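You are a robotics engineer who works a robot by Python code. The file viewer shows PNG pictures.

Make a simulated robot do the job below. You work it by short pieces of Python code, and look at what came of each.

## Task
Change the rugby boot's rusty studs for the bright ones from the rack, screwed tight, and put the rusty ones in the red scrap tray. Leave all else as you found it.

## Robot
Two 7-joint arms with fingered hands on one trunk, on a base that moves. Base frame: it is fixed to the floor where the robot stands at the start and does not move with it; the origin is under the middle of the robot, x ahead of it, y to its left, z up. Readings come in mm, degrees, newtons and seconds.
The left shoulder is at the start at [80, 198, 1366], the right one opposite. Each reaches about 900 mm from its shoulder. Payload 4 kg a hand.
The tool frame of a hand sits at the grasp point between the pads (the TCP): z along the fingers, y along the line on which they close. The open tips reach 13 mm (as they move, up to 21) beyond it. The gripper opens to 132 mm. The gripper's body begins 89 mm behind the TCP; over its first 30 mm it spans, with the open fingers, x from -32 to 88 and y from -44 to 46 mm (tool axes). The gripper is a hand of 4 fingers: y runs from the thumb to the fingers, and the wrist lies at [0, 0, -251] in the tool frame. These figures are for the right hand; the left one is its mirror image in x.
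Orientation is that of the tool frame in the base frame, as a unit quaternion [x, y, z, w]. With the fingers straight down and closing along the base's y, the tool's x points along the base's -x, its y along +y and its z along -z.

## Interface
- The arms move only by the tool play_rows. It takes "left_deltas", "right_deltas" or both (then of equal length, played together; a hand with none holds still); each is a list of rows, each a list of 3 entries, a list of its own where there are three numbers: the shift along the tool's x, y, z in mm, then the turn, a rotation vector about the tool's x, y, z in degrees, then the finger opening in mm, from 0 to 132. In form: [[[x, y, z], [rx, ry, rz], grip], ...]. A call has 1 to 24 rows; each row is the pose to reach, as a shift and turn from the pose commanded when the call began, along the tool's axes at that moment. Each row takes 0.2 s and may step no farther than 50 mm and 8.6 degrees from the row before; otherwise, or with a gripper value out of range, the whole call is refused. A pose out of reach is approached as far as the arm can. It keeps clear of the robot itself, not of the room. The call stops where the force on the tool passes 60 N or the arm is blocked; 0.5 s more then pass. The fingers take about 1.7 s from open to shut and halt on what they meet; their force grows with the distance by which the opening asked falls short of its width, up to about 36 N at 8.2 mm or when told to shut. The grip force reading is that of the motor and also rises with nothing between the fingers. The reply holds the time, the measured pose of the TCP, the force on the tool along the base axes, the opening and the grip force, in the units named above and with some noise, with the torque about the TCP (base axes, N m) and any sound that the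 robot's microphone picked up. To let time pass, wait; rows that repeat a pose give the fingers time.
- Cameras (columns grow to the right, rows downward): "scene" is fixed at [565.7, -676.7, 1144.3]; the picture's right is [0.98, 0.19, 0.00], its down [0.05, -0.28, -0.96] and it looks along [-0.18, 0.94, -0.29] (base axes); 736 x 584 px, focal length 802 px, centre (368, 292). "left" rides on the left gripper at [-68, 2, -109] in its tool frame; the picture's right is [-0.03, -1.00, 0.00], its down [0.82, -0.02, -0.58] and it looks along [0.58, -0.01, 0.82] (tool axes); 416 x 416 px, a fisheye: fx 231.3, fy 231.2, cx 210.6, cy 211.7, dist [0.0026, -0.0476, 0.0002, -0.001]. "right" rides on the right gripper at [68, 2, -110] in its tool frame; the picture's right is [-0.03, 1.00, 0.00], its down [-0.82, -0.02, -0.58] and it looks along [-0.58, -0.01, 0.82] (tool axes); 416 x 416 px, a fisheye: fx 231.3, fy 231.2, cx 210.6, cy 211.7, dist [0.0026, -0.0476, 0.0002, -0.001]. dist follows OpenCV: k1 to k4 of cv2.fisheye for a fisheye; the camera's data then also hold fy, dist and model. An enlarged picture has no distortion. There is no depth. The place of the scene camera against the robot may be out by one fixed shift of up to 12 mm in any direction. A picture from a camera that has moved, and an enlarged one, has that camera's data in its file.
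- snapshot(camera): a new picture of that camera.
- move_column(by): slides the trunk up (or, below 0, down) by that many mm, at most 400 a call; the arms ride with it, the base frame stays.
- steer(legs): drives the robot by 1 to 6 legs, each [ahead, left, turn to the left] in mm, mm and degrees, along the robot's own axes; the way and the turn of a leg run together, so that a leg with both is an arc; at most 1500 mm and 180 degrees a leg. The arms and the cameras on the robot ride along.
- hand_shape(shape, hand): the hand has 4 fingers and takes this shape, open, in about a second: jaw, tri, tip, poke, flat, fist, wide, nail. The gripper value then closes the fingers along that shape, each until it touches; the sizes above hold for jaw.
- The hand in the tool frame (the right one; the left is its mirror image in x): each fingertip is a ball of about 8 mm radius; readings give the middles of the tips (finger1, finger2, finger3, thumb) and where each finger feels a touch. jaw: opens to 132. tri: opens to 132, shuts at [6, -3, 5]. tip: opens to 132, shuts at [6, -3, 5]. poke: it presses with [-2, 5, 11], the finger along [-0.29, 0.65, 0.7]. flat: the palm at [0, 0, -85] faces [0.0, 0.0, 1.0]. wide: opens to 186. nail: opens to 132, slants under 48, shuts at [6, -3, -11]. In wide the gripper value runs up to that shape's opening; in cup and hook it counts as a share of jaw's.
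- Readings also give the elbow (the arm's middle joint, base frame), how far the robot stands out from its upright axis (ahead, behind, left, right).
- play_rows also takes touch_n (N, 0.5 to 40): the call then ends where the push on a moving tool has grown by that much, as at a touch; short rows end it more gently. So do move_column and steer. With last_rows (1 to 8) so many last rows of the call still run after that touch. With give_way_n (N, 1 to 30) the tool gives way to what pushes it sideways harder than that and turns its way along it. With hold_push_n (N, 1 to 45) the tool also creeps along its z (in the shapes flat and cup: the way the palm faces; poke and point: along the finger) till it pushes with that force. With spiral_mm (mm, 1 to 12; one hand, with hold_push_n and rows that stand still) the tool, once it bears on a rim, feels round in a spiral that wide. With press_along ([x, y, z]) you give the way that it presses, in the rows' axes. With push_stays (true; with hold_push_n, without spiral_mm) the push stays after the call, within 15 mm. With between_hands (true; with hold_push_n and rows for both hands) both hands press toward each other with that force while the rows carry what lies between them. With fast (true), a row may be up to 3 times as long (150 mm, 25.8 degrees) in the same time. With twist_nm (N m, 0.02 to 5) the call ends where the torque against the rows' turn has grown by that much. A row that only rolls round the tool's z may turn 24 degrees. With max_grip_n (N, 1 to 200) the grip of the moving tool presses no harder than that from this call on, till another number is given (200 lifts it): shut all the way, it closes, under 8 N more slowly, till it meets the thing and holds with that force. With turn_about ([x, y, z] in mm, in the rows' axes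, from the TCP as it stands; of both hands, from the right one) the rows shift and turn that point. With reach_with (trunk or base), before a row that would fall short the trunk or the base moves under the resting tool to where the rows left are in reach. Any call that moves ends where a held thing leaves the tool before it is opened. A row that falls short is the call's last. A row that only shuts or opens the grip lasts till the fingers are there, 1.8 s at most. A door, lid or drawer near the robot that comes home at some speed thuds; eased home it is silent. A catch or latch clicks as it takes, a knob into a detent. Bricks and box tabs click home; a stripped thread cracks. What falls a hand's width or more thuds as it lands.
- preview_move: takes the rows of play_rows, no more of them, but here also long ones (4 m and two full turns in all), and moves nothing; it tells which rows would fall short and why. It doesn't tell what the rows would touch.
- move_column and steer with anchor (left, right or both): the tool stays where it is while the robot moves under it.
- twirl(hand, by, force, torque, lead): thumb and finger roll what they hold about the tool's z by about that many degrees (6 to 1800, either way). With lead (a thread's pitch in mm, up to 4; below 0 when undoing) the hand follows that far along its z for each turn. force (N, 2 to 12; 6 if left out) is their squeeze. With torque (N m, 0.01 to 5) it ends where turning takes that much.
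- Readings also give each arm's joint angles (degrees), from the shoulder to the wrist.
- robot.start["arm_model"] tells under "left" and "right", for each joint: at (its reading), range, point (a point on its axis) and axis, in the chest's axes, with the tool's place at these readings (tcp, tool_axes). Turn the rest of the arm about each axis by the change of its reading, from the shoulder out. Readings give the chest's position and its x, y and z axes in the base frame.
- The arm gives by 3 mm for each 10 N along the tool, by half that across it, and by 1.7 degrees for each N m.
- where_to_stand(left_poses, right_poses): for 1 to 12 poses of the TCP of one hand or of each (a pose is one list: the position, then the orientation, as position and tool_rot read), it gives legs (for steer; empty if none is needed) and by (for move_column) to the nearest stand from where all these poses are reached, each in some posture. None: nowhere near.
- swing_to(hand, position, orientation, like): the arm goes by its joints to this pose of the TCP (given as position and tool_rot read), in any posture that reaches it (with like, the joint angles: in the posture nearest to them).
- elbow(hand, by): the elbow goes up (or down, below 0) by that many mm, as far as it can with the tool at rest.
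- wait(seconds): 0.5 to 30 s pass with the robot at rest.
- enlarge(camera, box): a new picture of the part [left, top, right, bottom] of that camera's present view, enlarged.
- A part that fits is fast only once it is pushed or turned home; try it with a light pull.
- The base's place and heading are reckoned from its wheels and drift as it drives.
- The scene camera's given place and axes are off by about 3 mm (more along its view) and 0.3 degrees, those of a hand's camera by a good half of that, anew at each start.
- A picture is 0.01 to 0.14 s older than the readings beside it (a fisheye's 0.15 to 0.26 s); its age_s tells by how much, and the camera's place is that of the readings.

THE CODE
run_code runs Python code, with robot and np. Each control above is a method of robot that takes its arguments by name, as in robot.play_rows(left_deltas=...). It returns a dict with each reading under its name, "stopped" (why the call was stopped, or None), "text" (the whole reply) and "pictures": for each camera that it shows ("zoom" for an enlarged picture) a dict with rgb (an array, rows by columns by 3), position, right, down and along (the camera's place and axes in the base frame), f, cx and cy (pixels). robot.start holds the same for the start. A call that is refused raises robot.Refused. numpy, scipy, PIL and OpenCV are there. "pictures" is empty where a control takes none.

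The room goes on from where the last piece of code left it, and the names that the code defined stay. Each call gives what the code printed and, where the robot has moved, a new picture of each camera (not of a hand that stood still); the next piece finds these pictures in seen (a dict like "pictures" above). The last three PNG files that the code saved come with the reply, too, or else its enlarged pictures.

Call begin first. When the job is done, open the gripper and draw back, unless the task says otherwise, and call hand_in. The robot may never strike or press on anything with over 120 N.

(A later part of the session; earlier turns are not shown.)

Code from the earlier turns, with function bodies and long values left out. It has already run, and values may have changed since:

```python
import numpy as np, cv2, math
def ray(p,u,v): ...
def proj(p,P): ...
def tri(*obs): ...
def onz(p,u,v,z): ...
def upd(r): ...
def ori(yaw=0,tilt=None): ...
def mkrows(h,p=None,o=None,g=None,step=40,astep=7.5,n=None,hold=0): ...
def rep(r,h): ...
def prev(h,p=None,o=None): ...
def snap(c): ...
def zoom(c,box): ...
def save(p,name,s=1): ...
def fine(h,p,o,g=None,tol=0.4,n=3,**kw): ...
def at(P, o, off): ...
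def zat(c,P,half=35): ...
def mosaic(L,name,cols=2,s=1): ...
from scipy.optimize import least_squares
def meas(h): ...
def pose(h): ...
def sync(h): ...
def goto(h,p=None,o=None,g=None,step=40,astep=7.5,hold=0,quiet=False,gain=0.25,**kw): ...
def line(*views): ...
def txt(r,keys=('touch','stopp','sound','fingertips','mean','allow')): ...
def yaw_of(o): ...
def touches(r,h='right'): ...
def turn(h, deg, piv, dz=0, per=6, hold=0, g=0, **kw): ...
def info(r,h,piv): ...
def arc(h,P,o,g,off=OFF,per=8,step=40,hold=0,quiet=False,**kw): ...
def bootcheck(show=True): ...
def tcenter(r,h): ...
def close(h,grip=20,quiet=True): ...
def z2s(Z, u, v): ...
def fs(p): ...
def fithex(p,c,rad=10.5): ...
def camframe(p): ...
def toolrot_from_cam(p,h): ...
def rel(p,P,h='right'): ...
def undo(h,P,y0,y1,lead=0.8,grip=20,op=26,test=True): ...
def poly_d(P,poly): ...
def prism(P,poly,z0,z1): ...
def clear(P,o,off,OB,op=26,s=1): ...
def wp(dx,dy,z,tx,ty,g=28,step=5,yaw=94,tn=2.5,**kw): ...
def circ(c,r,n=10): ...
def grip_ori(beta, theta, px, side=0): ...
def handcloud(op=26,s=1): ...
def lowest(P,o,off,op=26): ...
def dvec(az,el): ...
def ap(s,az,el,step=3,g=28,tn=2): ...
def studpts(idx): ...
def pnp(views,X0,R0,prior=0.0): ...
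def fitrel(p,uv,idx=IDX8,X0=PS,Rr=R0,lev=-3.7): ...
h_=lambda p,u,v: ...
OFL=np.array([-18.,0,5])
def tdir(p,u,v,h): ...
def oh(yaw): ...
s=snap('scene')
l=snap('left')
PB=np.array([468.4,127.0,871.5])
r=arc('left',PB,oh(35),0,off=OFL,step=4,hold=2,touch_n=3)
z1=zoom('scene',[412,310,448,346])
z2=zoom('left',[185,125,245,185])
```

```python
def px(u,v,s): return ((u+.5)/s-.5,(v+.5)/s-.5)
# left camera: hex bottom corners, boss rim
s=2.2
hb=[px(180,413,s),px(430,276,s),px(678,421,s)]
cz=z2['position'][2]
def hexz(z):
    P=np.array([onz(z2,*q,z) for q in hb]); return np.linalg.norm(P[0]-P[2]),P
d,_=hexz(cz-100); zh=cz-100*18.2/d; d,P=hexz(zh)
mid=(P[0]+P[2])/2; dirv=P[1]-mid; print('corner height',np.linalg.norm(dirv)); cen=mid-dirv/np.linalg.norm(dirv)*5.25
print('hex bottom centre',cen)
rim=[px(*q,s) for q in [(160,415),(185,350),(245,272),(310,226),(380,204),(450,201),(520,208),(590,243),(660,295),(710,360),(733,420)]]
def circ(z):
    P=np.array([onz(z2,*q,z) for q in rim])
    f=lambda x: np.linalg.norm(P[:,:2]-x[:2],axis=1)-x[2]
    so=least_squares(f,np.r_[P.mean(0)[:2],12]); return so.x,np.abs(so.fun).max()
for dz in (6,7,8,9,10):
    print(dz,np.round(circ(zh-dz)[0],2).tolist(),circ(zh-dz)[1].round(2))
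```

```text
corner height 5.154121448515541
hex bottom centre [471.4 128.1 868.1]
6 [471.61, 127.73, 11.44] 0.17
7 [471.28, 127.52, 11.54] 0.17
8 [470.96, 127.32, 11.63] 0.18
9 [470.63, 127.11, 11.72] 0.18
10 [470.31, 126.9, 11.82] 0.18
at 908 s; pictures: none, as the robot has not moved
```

```python
print(pose('left')[0]+pose('left')[1].apply(OFL))
PB=np.array([467.4,126.0,868.8])
r=arc('left',PB,oh(35),0,off=OFL,step=1,hold=3,touch_n=2.5)
z1=zoom('scene',[412,310,448,346]); z2=zoom('left',[185,125,245,185])
save(z1,'a.png',1.5); save(z2,'b.png',2.2)
```

```text
[468.4 127.  871.5]
yaw 34.8 piv [466.7 126.6 868. ] F [-0.1 -0.1 -0. ] Tz -0.020 w 10.3 ff 20.0 [[-19.5, 8.9, 4.1], None, None, [-17.8, -8.6, 4.1]]
at 910 s; pictures: scene, a.png, b.png
```

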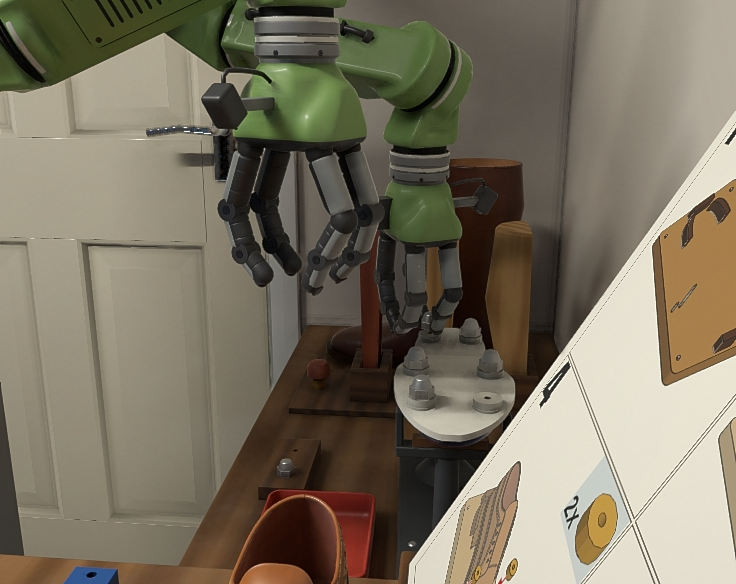

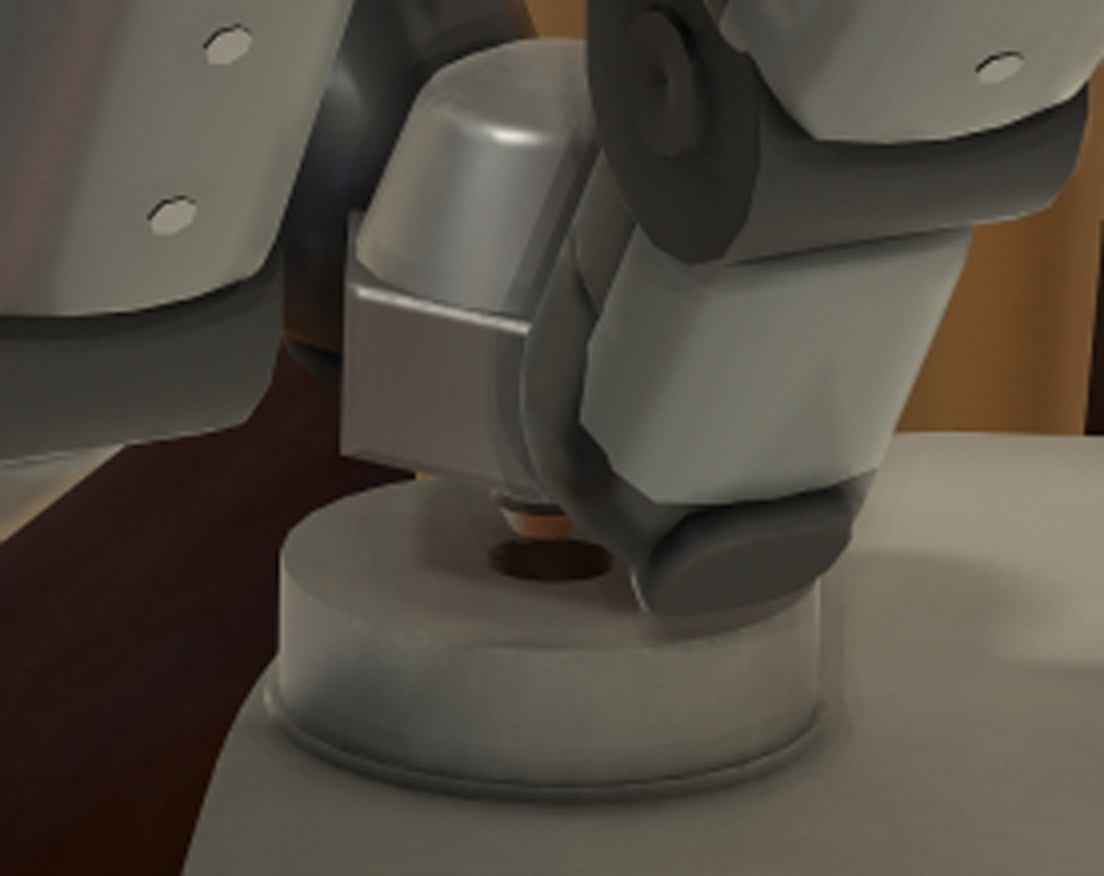

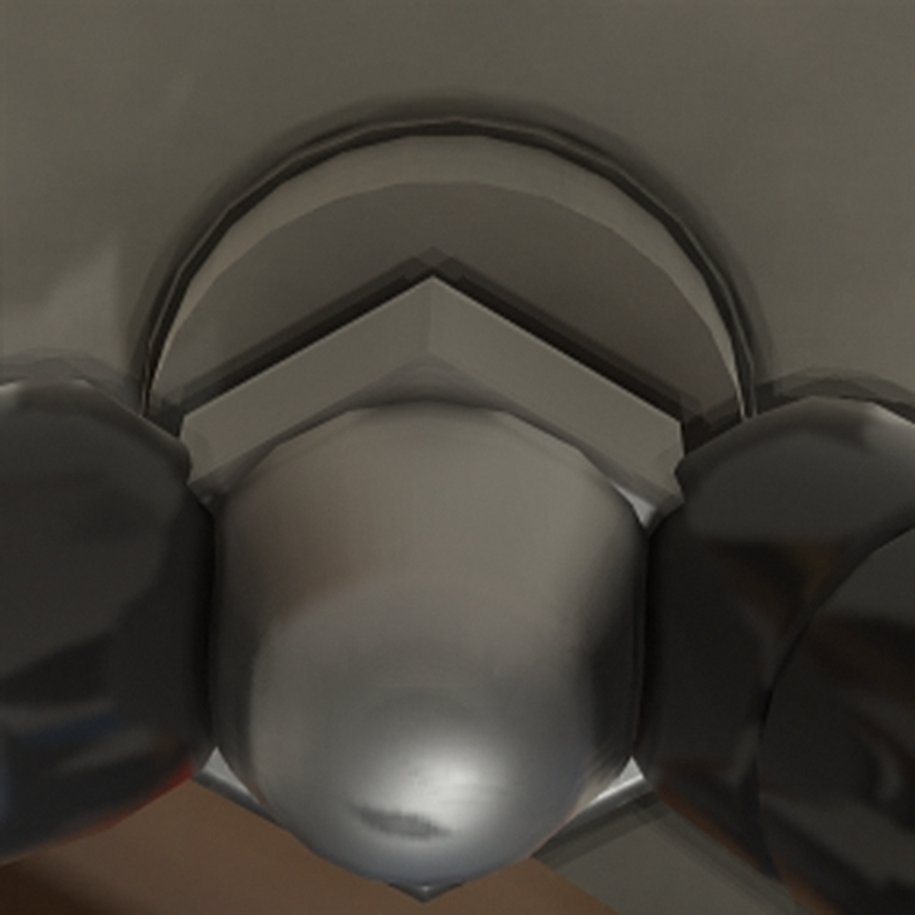

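```python
PB=np.array([467.4,125.5,868.8])
for z in np.arange(868.0,862.4,-0.6):
    PB[2]=z
    r=arc('left',PB,oh(35),0,off=OFL,step=1,hold=2)
    if r['left_mean force'][2]>1.2: break
print(PB)
z1=zoom('scene',[412,310,448,346]); z2=zoom('left',[185,125,245,185])
save(z1,'a.png',1.5); save(z2,'b.png',2.2)
```

```text
yaw 34.8 piv [466.5 126.2 866.8] F [-0.4  0.1 -0.5] Tz -0.005 w 10.3 ff 19.9 [[-19.7, 8.9, 4.4], None, None, [-18.2, -9.3, 3.8]]  
yaw 34.8 piv [466.9 127.4 866.1] F [-0.5  0.1 -0.3] Tz -0.037 w 10.3 ff 19.7 [[-19.1, 9.1, 3.6], None, None, [-17.7, -9.8, 4.0]]  
yaw 34.8 piv [467.1 125.3 864.9] F [ 0.3  0.1 -0.7] Tz -0.009 w 10.3 ff 19.7 [[-19.2, 8.8, 3.4], None, None, [-16.6, -8.0, 3.4]]  
yaw 34.8 piv [467.1 125.3 864.9] F [ 0.1  0.1 -0.3] Tz 0.020 w 10.3 ff 19.5 [[-19.0, 8.5, 3.3], None, None, [-18.4, -8.7, 4.5]]  
yaw 34.9 piv [467.6 127.2 865.6] F [-0.1  1.1 -0.5] Tz 0.003 w 10.3 ff 19.8 [[-18.7, 9.2, 4.2], None, None, [-18.2, -8.7, 4.3]]  
yaw 34.9 piv [467.7 127.2 865.5] F [-0.3  1.   0.9] Tz 0.042 w 10.3 ff 19.7 [[-18.8, 8.8, 4.1], None, None, [-18.2, -9.7, 3.7]]  
yaw 34.9 piv [467.9 127.3 865.3] F [-1.6  0.4  1.9] Tz 0.027 w 10.2 ff 19.9 [[-18.4, 9.2, 4.5], None, None, [-17.4, -8.4, 3.8]]  
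[467.4 125.5 864.4]
at 915 s; pictures: scene, left, a.png, b.png
```

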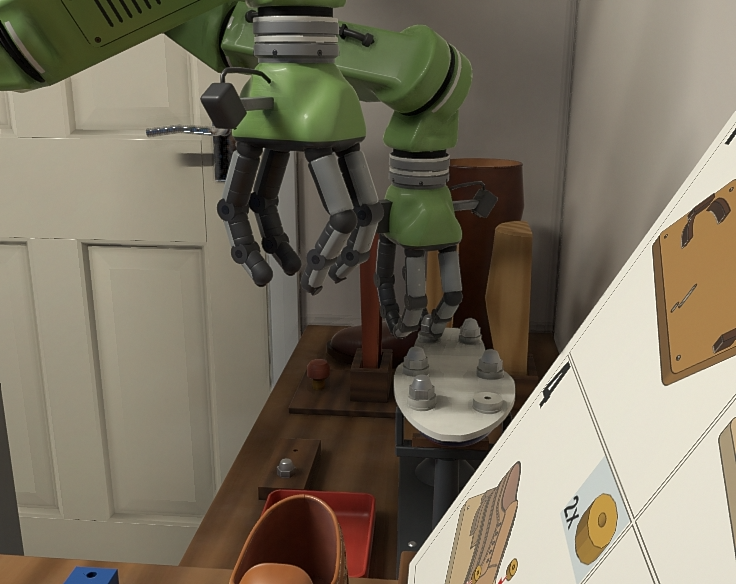

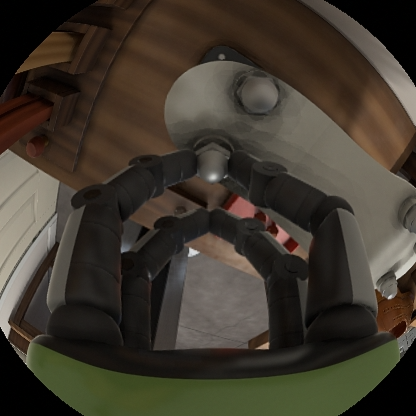

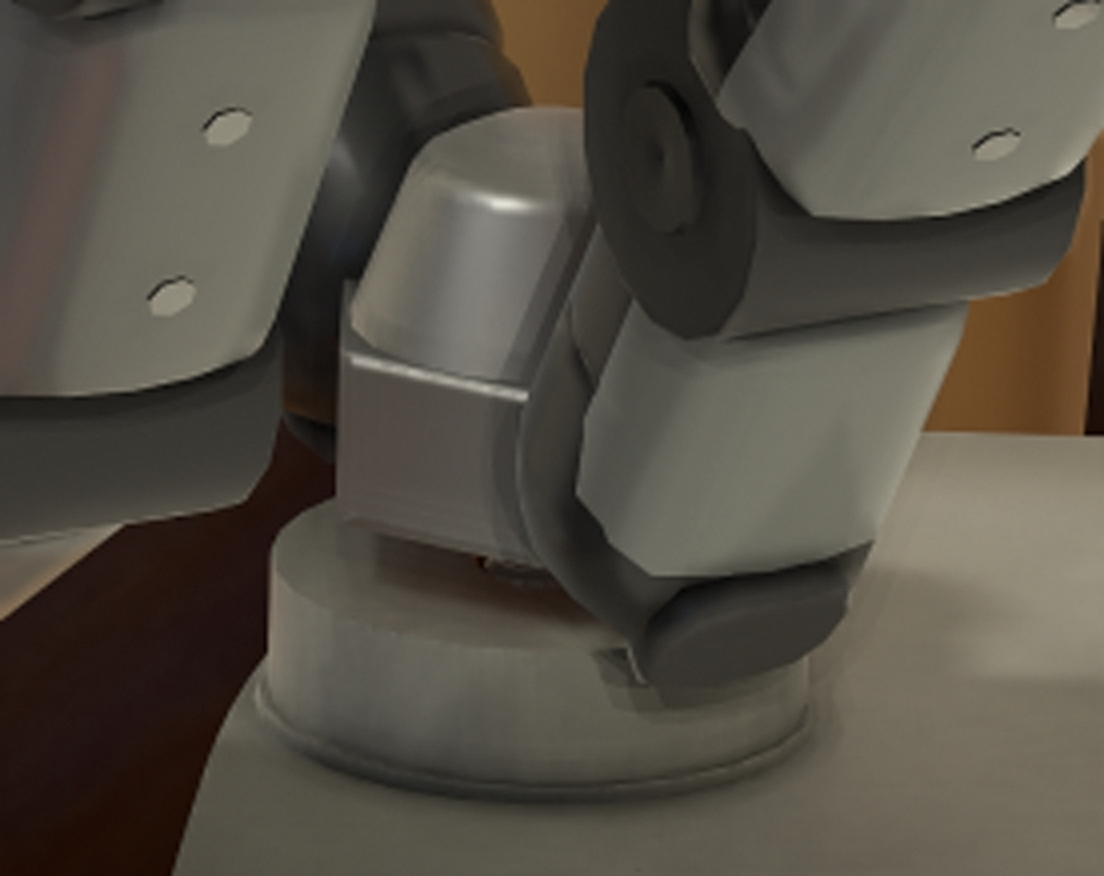

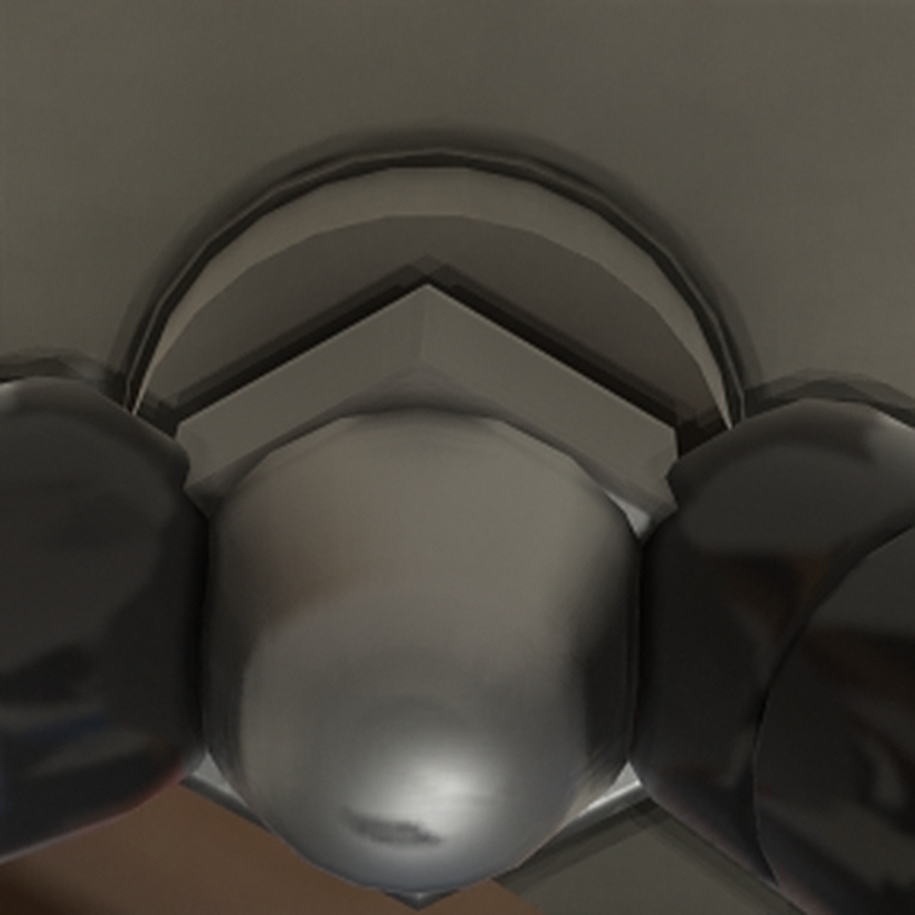

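```python
PB=np.array([467.2,125.8,864.3])
for y in (20,5,-10,-25,-40):
    r=arc('left',PB,oh(y),0,off=OFL,per=5,hold=3,twist_nm=0.15)
    F=np.array(r.get('left_mean force',r['left_ft_force']))
    if r['stopped']: break
    PB[:2]+=np.clip(0.12*F[:2],-0.4,0.4)
    PB[2]+=np.clip(0.2*(F[2]-2.5),-0.4,0.4)
print(PB, r['left_joint angles'])
z1=zoom('scene',[405,300,455,350]); z2=zoom('left',[185,125,245,185])
save(z1,'a.png',1.5); save(z2,'b.png',2.2)
```

```text
yaw 20.3 piv [467.6 126.6 863.7] F [ 0.8 -1.5  1.7] Tz 0.059 w 10.3 ff 20.2 [[-19.3, 9.3, 4.0], None, None, [-17.9, -10.2, 3.1]]  
yaw 5.0 piv [466.3 127.1 864. ] F [ 0.8 -1.6  2.3] Tz -0.020 w 10.3 ff 20.1 [[-19.4, 8.8, 3.4], None, None, [-17.7, -10.6, 4.6]]  
yaw -10.1 piv [467.1 126.7 864.1] F [ 0.3 -0.1  2.4] Tz -0.010 w 10.3 ff 19.6 [[-18.9, 9.7, 4.1], None, None, [-18.0, -10.1, 3.5]]  
yaw -25.0 piv [467.  125.7 863.6] F [-0.9  1.6  4.4] Tz 0.010 w 10.2 ff 20.2 [[-19.3, 9.3, 3.9], None, None, [-17.9, -10.7, 5.2]]  
yaw -39.6 piv [468.  127.6 862.6] F [0.1 1.1 2. ] Tz 0.014 w 10.1 ff 20.1 [[-18.9, 8.0, 3.9], None, None, [-17.8, -10.7, 5.5]]  
[467.3 125.8 864.4] [-10.0, -27.1, 75.1, 34.8, 28.3, -97.7, 90.5]
at 921 s; pictures: scene, left, a.png, b.png
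```

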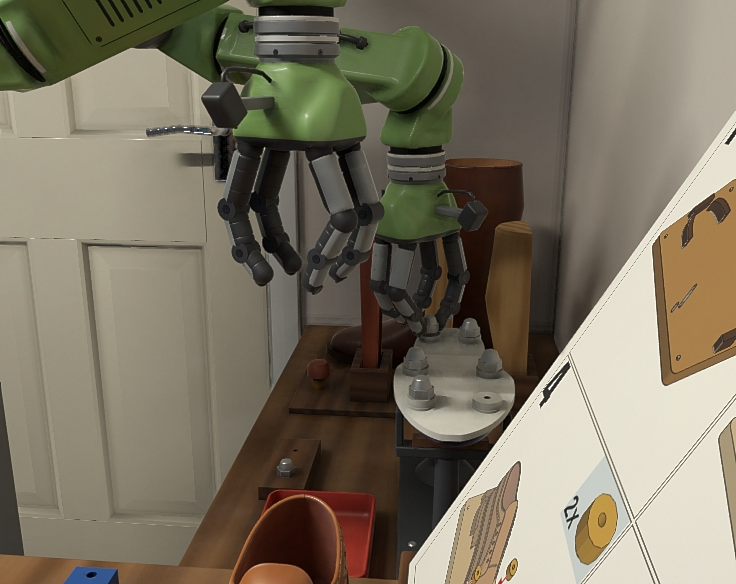

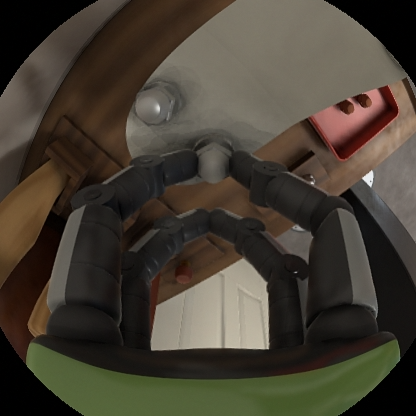

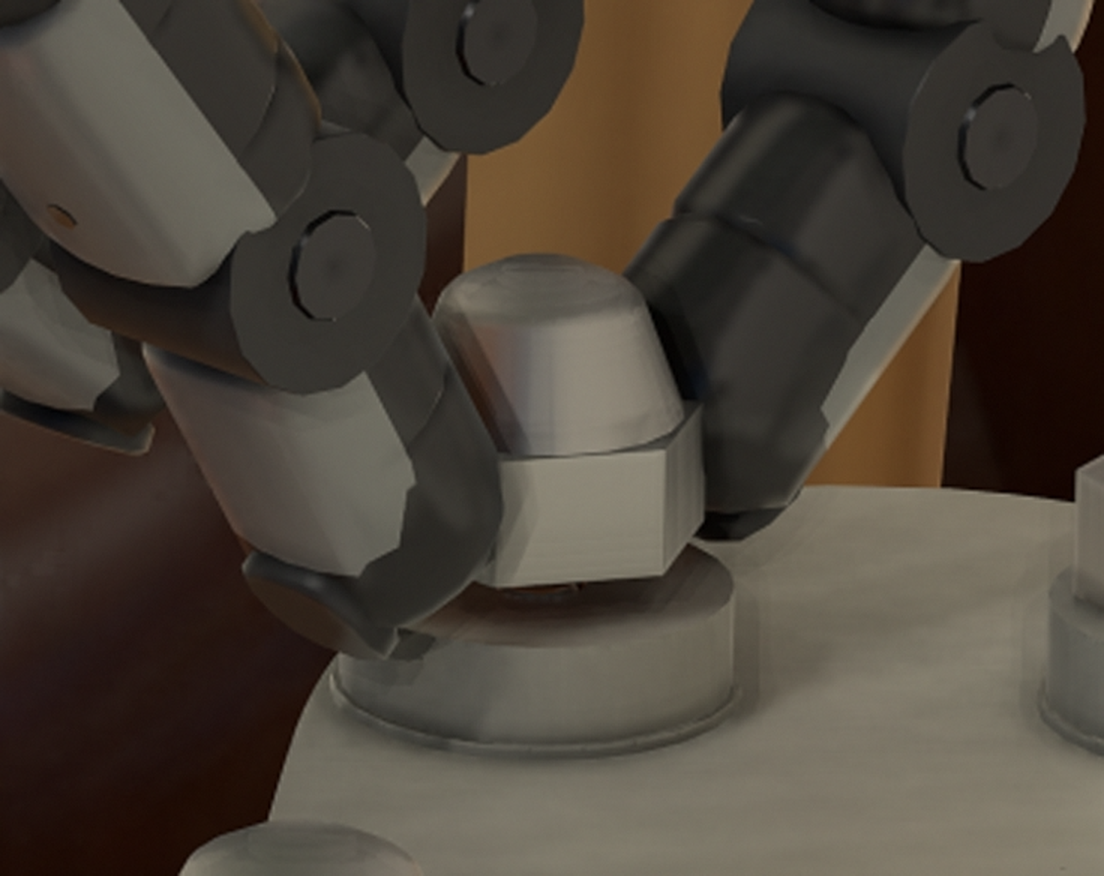

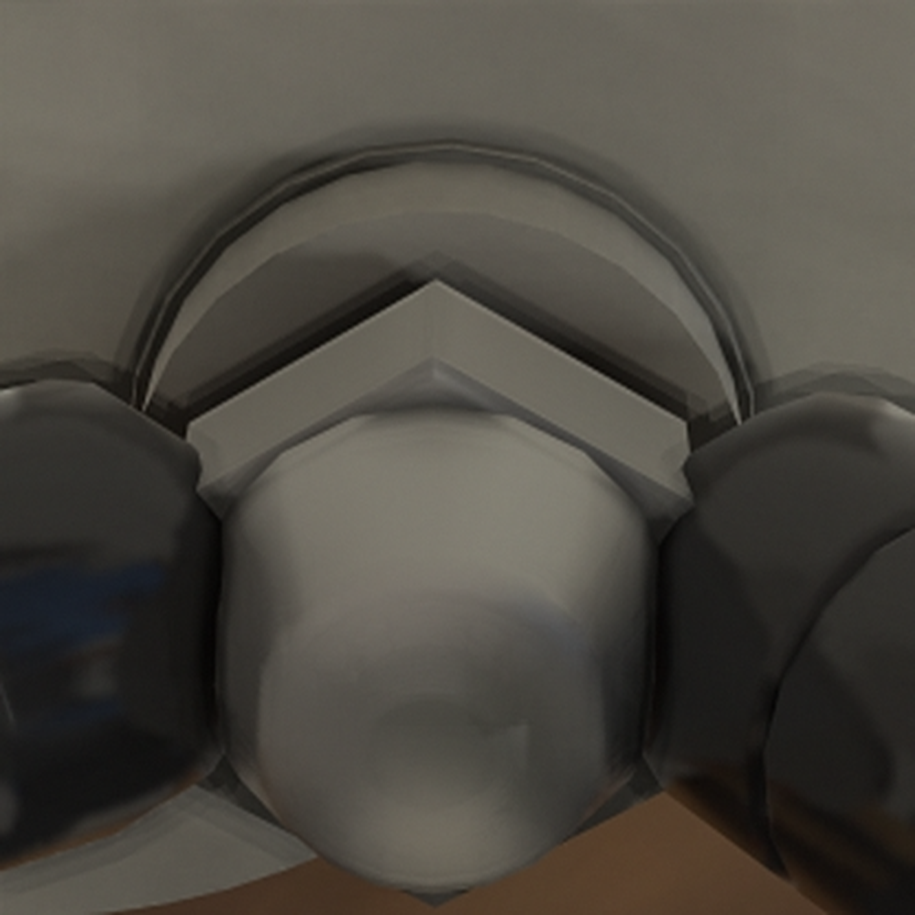

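```python
for y in (-52,-64):
    r=arc('left',PB,oh(y),0,off=OFL,per=4,hold=3,twist_nm=0.15)
    F=np.array(r.get('left_mean force',r['left_ft_force']))
    if r['stopped']: break
    PB[:2]+=np.clip(0.12*F[:2],-0.4,0.4)
    PB[2]+=np.clip(0.2*(F[2]-2.5),-0.4,0.4)
za=zoom('scene',[405,300,485,380])
for dz in (0.8,1.6,2.4,3.0,3.6):
    r=arc('left',PB+[0,0,dz],None,0,off=OFL,step=1,hold=3)
    if r['left_mean force'][2]<-1.5: break
zb=zoom('scene',[405,300,485,380])
mosaic([za,zb],'a.png')
```

```text
yaw -51.6 piv [466.7 126.8 863.9] F [ 0.2 -0.2  1.5] Tz 0.029 w 10.1 ff 20.1 [[-18.2, 7.6, 3.1], None, None, [-18.0, -10.2, 4.5]]  
yaw -63.9 piv [467.3 127.6 864.7] F [ 0.2 -0.6  2.3] Tz 0.041 w 10.2 ff 19.8 [[-19.1, 8.1, 4.1], None, None, [-17.8, -9.8, 4.6]]  
yaw -63.9 piv [467.5 127.5 865. ] F [0.6 0.6 0.3] Tz -0.014 w 10.1 ff 19.8 [[-18.9, 7.8, 3.9], None, None, [-18.3, -9.7, 4.7]]  
yaw -63.9 piv [468.  127.3 863.8] F [ 1.3  0.2 -2.4] Tz 0.017 w 10.1 ff 20.0 [[-18.7, 8.0, 4.7], None, None, [-18.9, -10.0, 4.9]]
at 926 s; pictures: scene, left, a.png
```

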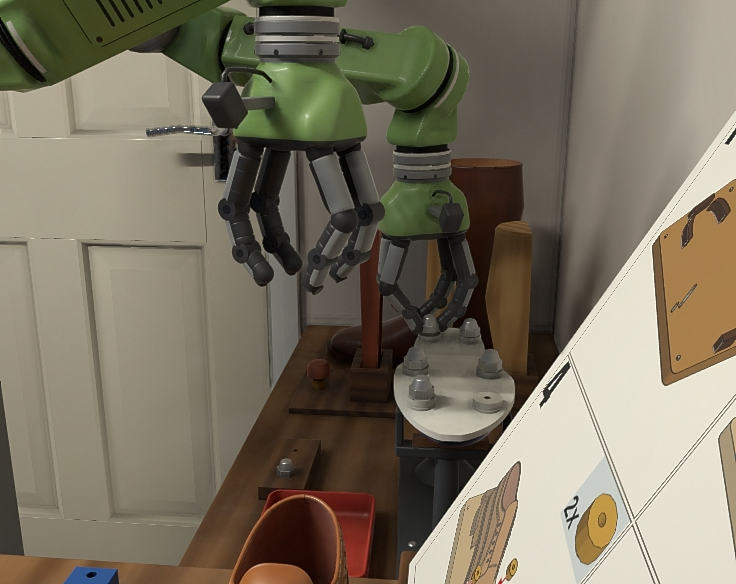

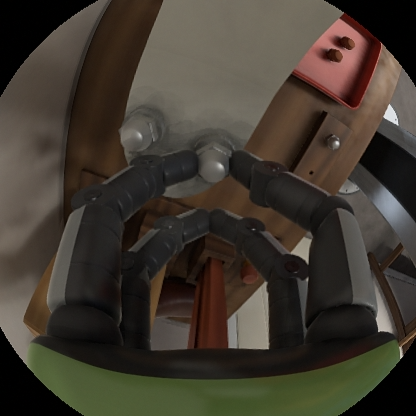

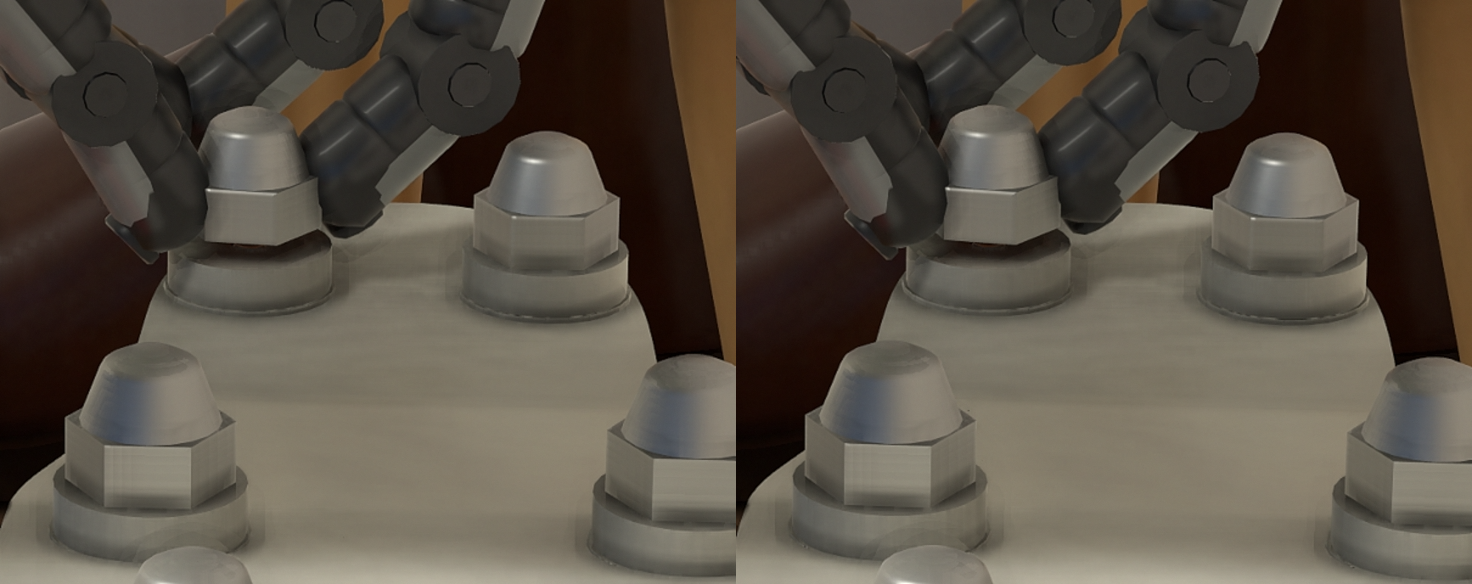

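```python
def tz(r,h,off):
    pm,om=meas(h); F=np.array(r[h+'_ft_force']); T=np.array(r[h+'_torque'])
    return (T+np.cross(-om.apply(off)/1000,F))[2]
def screw(h,P,y0,y1,off,lead=0.8,grip=20,op=26,tw=0.14,zmin=0,per=8):
    arc(h,None,None,op,off=off,hold=3,quiet=True)
    r=arc(h,P,ori(y0),op,off=off,touch_n=6,quiet=True)
    if r['stopped']: print('regrip stopped',info(r,h,off)); return r,False
    r=close(h,grip); c0=tcenter(r,h)
    if c0 is None: print('no touch',info(r,h,off)); return r,False
    F0=np.array(r.get(h+'_mean force',r[h+'_ft_force']))
    P[2]=max(zmin,P[2]+lead*(y1-y0)/360)
    r=arc(h,P,ori(y1),0,off=off,hold=2,twist_nm=tw,per=per); c1=tcenter(r,h)
    if r['stopped'] or c1 is None: return r,False
    F=np.array(r.get(h+'_mean force',r[h+'_ft_force']))
    P[:2]+=np.clip(0.08*(F+F0)[:2]/2,-0.3,0.3)
    return r,True
PB=np.array([467.6,125.9,865.1])
r=arc('left',PB,None,0,off=OFL,step=1,hold=2)
r=arc('left',None,None,26,off=OFL,hold=3)
za=zoom('scene',[405,300,485,380])
r,ok=screw('left',PB,-4,-34,OFL)
zb=zoom('scene',[405,300,485,380]); z2=zoom('left',[185,125,245,185])
mosaic([za,zb],'a.png'); save(z2,'b.png',1.5); print(PB)
```

```text
yaw -63.9 piv [468.2 127.3 863.7] F [ 0.8  0.6 -1.6] Tz 0.012 w 10.1 ff 19.9 [[-18.9, 8.4, 4.2], None, None, [-18.5, -10.8, 4.6]]  
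yaw -63.9 piv [468.  127.1 864.2] F [ 0.1 -0.  -0.2] Tz 0.009 w 27.2 ff 0.0 None  
yaw -33.8 piv [467.1 126.2 862.8] F [ 0.4  2.7 -4.6] Tz -0.014 w 9.8 ff 20.3 [[-19.0, 9.0, 3.4], None, None, [-19.5, -10.1, 4.0]]  
[467.6 126.  865. ]
at 936 s; pictures: scene, left, a.png, b.png
```

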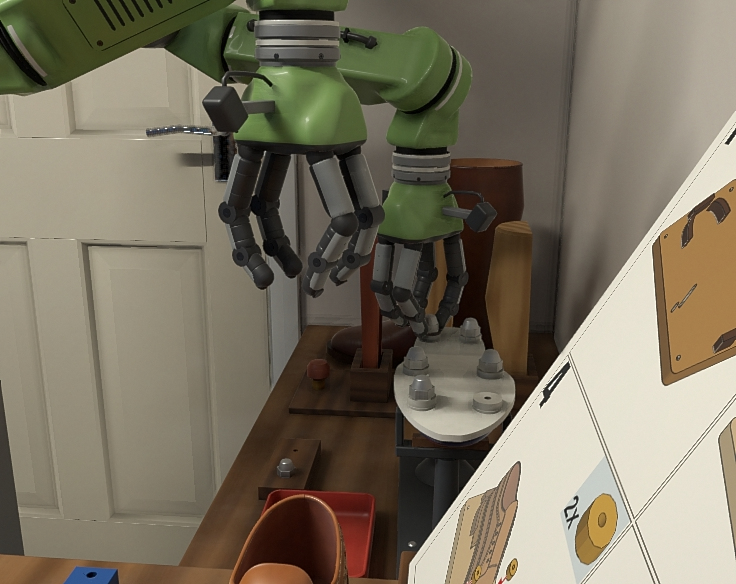

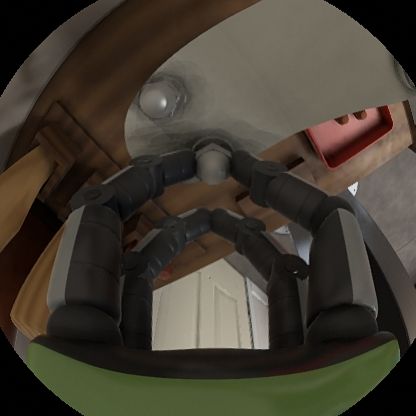

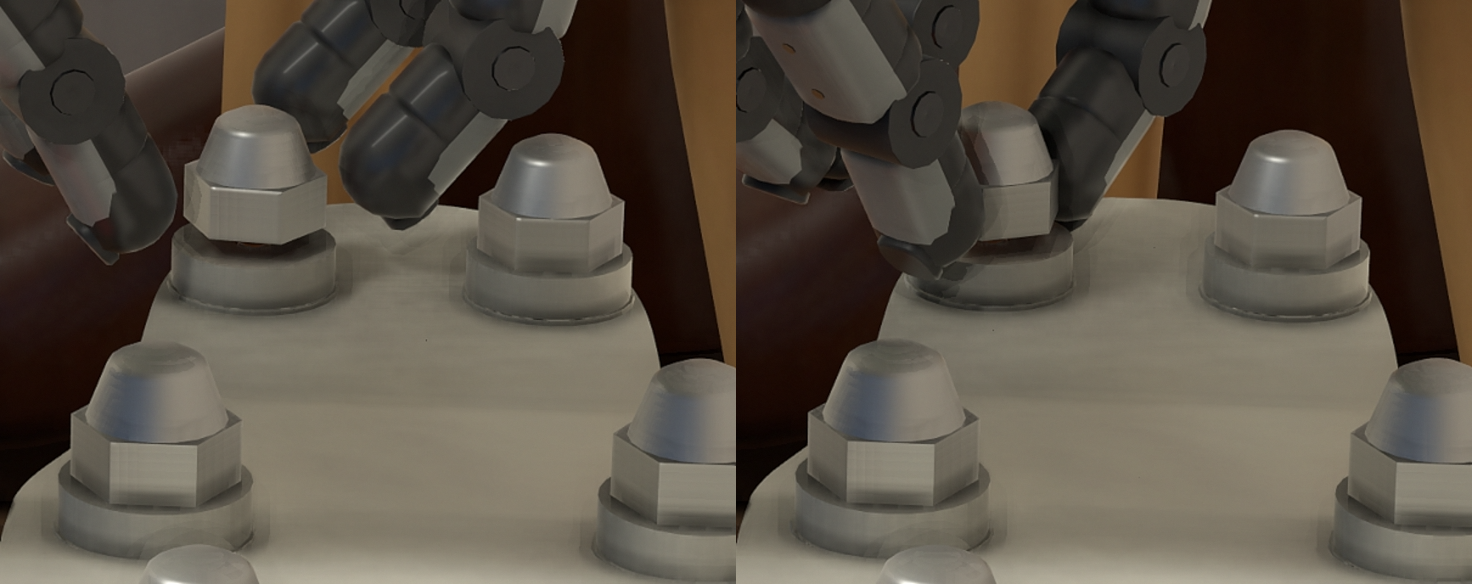

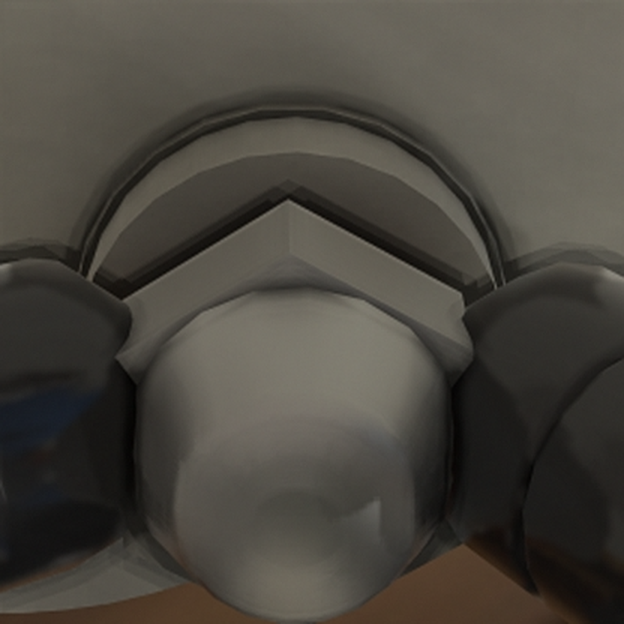

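```python
r=arc('left',PB+[0,0.4,-1.5],None,0,off=OFL,step=1,hold=2)
def screw(h,P,y0,y1,off,lead=0.8,grip=20,op=26,tw=0.14,zmin=0,per=8,push=0.7):
    arc(h,None,None,op,off=off,hold=3,quiet=True)
    r=arc(h,P,ori(y0),op,off=off,touch_n=6,quiet=True)
    if r['stopped']: print('regrip stopped',info(r,h,off)); return r,False
    r=close(h,grip); c0=tcenter(r,h)
    if c0 is None: print('no touch',info(r,h,off)); return r,False
    F0=np.array(r.get(h+'_mean force',r[h+'_ft_force'])); print('   closed F',F0,'c',c0,end=' | ')
    P[2]=max(zmin,P[2]+lead*(y1-y0)/360)
    dz=np.clip(0.25*F0[2]-push,-1.6,0.5)
    r=arc(h,P+[0,0,dz],ori(y1),0,off=off,hold=2,twist_nm=tw,per=per); c1=tcenter(r,h)
    if r['stopped'] or c1 is None: return r,False
    F=np.array(r.get(h+'_mean force',r[h+'_ft_force']))
    P[:2]+=np.clip(0.1*(F+F0)[:2]/2,-0.3,0.3)
    return r,True
PB[2]=864.6; NB=129
for i in range(3):
    r,ok=screw('left',PB,26,-34,OFL)
    if not ok: break
    NB+=60
zb=zoom('scene',[405,300,485,380]); z2=zoom('left',[185,125,245,185])
save(zb,'a.png'); save(z2,'b.png',1.5); print(PB,NB)
```

```text
yaw -33.7 piv [467.6 127.9 861.9] F [-0.5  0.7 -2.8] Tz 0.024 w 9.9 ff 20.1 [[-18.7, 8.4, 3.8], None, None, [-18.8, -9.7, 4.0]]  
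   closed F [0.  0.2 0.4] c [467.8 127.5 864. ] | yaw -34.1 piv [466.7 126.4 864.1] F [ 0.2  2.9 -0.2] Tz 0.035 w 11.1 ff 19.3 [[-18.7, 8.3, 4.8], None, None, [-18.9, -9.3, 4.2]]  
   closed F [ 0.1 -0.2  0.1] c [467.7 126.  865.9] | yaw -34.2 piv [466.3 126.8 864. ] F [-1.4  0.2  0.8] Tz 0.001 w 8.2 ff 20.1 [[-19.2, 10.0, 4.6], None, None, [-18.4, -8.0, 3.7]]  
   closed F [ 0.3 -0.6 -0. ] c [468.6 127.3 864.7] | yaw -33.9 piv [466.5 126.8 863.9] F [0.3 0.6 0.1] Tz 0.028 w 9.9 ff 19.8 [[-18.4, 9.6, 4.3], None, None, [-17.9, -8.6, 5.3]]  
[467.6 126.2 864.2] 309
at 959 s; pictures: scene, a.png, b.png
```

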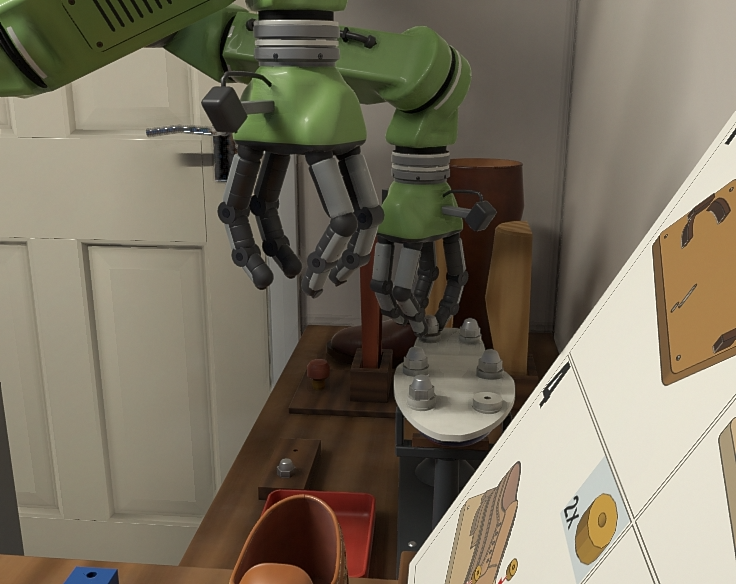

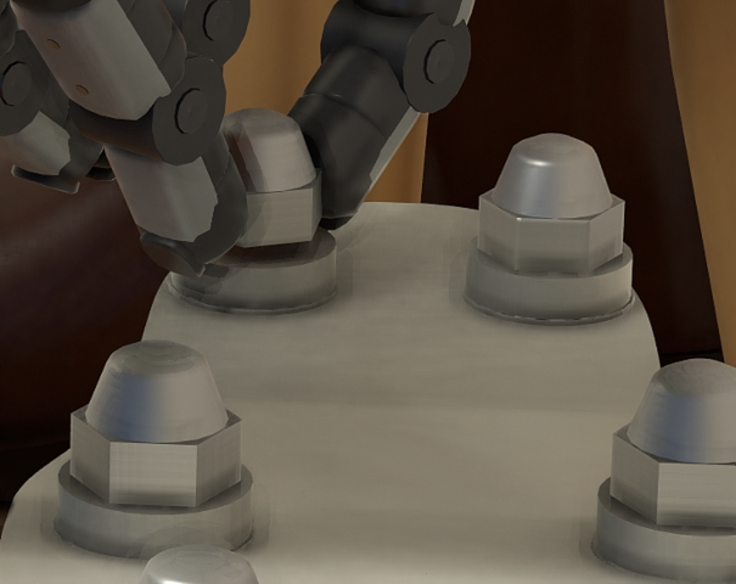

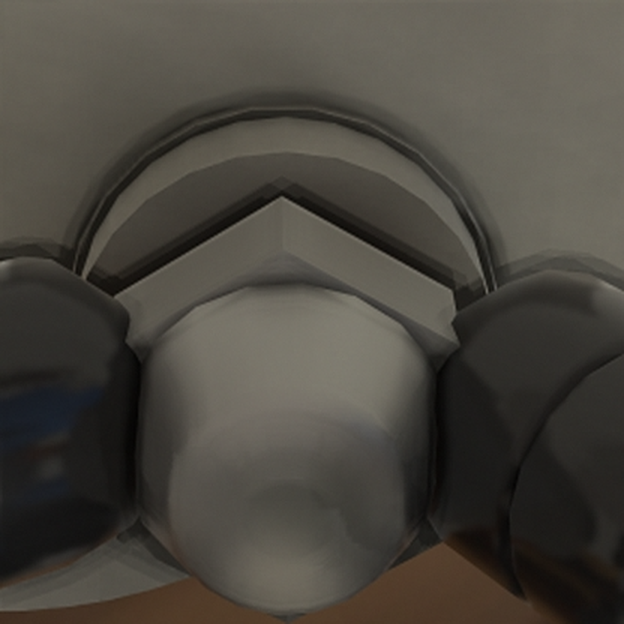

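```python
for i in range(8):
    r,ok=screw('left',PB,26,-34,OFL,zmin=862.3)
    if not ok: break
    NB+=60
zb=zoom('scene',[405,300,485,380]); z2=zoom('left',[185,125,245,185])
save(zb,'a.png'); save(z2,'b.png',1.5); print(PB,NB)
```

```text
closed F [0.1 0.1 0.1] c [467.  127.9 864.3] | yaw -34.3 piv [468.  127.6 863.3] F [-1.   2.5  1.3] Tz 0.024 w 8.6 ff 19.9 [[-19.1, 9.0, 4.7], None, None, [-17.9, -9.2, 5.2]]  
   closed F [ 0.2 -0.2  0.3] c [468.4 127.1 863.5] | yaw -34.0 piv [467.5 126.2 863.5] F [-1.6  2.3 -0.1] Tz 0.052 w 10.1 ff 20.4 [[-19.0, 9.7, 4.5], None, None, [-17.9, -8.9, 4.0]]  
   closed F [-0.1 -0.   0.2] c [467.6 126.1 863.7] | yaw -34.3 piv [466.2 125.  862.1] F [-0.   0.8  0.6] Tz 0.029 w 9.7 ff 19.5 [[-18.9, 9.9, 4.4], None, None, [-17.8, -8.8, 4.3]]  
   closed F [ 0.1 -0.2  0.1] c [468.  126.5 864.2] | yaw -34.1 piv [466.8 126.3 863.1] F [-0.6  1.1  1.1] Tz 0.030 w 8.2 ff 20.0 [[-18.8, 10.1, 4.4], None, None, [-17.4, -7.9, 5.1]]  
   closed F [-0.2  0.  -0. ] c [466.9 126.2 862.7] | yaw -34.6 piv [468.  127.  861.9] F [-0.9  3.5  0.2] Tz 0.037 w 8.3 ff 20.5 [[-19.2, 9.0, 4.9], None, None, [-17.7, -8.6, 3.8]]  
   closed F [ 0.3 -0.3  0.1] c [468.6 125.6 863.8] | yaw -34.1 piv [467.6 127.1 863.1] F [-0.1  1.2  1.5] Tz 0.013 w 9.8 ff 19.9 [[-18.8, 8.3, 4.2], None, None, [-18.4, -8.9, 4.0]]  
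   closed F [-0.1 -0.2  0.3] c [467.4 126.5 863.5] | yaw -34.2 piv [467.5 126.5 862.7] F [-1.4  1.5  0. ] Tz 0.002 w 9.3 ff 19.7 [[-19.9, 10.6, 3.7], None, None, [-19.7, -8.9, 3.6]]  
   closed F [-0.1  0.3  0. ] c [467.8 128.1 862.8] | yaw -34.1 piv [468.5 126.9 863.5] F [ 0.2  0.4 -0.1] Tz 0.042 w 10.3 ff 20.3 [[-19.0, 9.4, 6.6], None, None, [-17.8, -10.7, 4.0]]  
[467.4 126.8 863.1] 789
at 1022 s; pictures: scene, a.png, b.png
```

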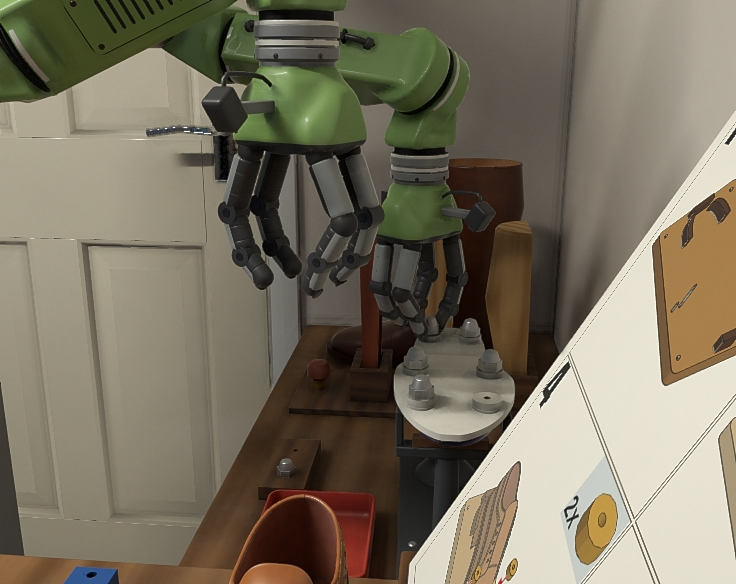

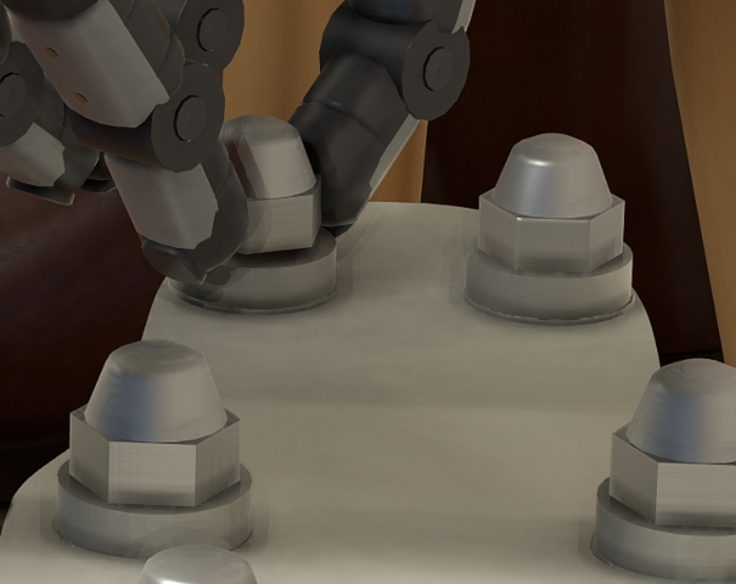

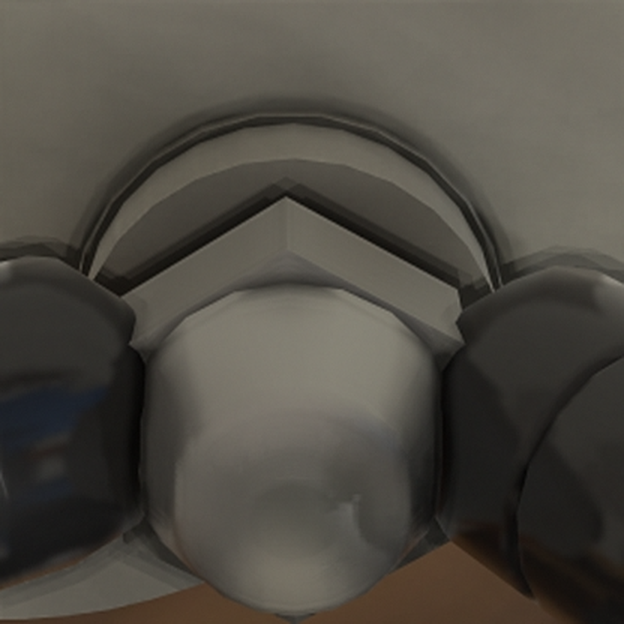

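```python
for i in range(12):
    r,ok=screw('left',PB,26,-34,OFL,zmin=862.3,tw=0.13)
    if not ok or tz(r,'left',OFL)>0.1: break
    NB+=60
zb=zoom('scene',[405,300,485,380]); z2=zoom('left',[185,125,245,185])
save(zb,'a.png'); save(z2,'b.png',1.5); print(PB,NB)
```

```text
closed F [-0.1  0.   0.5] c [467.2 126.2 862.1] | yaw -33.8 piv [466.5 126.7 862. ] F [ 0.1 -0.4  0.1] Tz 0.065 w 9.7 ff 19.7 [[-18.9, 9.9, 4.7], None, None, [-18.5, -9.0, 3.9]]  
   closed F [-0.1  0.2  0.3] c [468.1 126.6 862.5] | yaw -33.9 piv [466.9 128.1 862.6] F [ 0.6 -0.1  2.2] Tz 0.036 w 10.0 ff 19.9 [[-18.9, 9.0, 5.5], None, None, [-17.9, -10.3, 4.2]]  
   closed F [-0.1 -0.   0.3] c [467.6 127.8 862.9] | yaw -34.0 piv [466.7 127.  862.5] F [ 0.8  1.9 -0.3] Tz 0.004 w 9.0 ff 19.9 [[-18.8, 9.2, 5.2], None, None, [-18.4, -9.2, 3.3]]  
   closed F [ 0.3 -0.3 -0.1] c [467.8 126.1 863.6] | yaw -34.3 piv [467.7 128.1 862.7] F [0.3 0.3 1.7] Tz 0.051 w 9.7 ff 19.9 [[-19.2, 9.4, 4.7], None, None, [-18.2, -9.2, 4.3]]  
   closed F [ 0.1 -0.2  0.4] c [467.1 127.  862.4] | yaw -34.1 piv [467.1 126.2 861.5] F [-2.1  2.2  1.8] Tz 0.069 w 9.7 ff 19.9 [[-18.3, 9.3, 6.4], None, None, [-18.0, -9.9, 4.1]]  
   closed F [-0.1 -0.1  0.2] c [468.4 127.3 862.2] | yaw -33.8 piv [467.8 128.  862.7] F [-0.9  0.9  2.4] Tz 0.055 w 6.8 ff 20.2 [[-19.0, 9.8, 7.1], None, None, [-18.5, -8.7, 4.4]]  
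   closed F [ 0.3 -0.4  0.2] c [469.  127.2 861.5] | yaw -34.1 piv [467.7 128.4 862.6] F [-0.8 -1.1 -0.4] Tz 0.046 w 9.5 ff 20.3 [[-19.7, 10.4, 4.8], None, None, [-18.5, -9.1, 5.3]]  
   closed F [-0.2  0.3 -0. ] c [468.1 128.  861.1] | yaw -34.1 piv [466.5 127.1 861.6] F [-1.6  3.   1.5] Tz 0.112 w 8.8 ff 19.7 [[-21.3, 11.8, 11.3], None, None, [-18.5, -8.7, 4.9]]  
   closed F [ 0.  -0.5  0.3] c [468.  127.3 861.4] | yaw -33.8 piv [468.2 127.5 861.8] F [-0.6  0.5  0.5] Tz 0.019 w 10.1 ff 19.6 [[-17.1, 10.1, 4.7], None, None, [-19.0, -9.1, 4.6]]  
   closed F [-0.3  0.2  0.1] c [468.2 127.1 859.2] | yaw -22.5 piv [460.7 131.8 861.1] F [-7.6  5.3  5.9] Tz -0.027 w 7.9 ff 20.2 [[-23.0, 9.5, 12.3], None, None, [-21.0, -7.0, 3.7]] stopped in row 8 (left hand): the torque grew by the amount asked; the commanded pose is now the measured one 
[467.1 127.1 862.3] 1329
at 1103 s; pictures: scene, left, a.png, b.png
```

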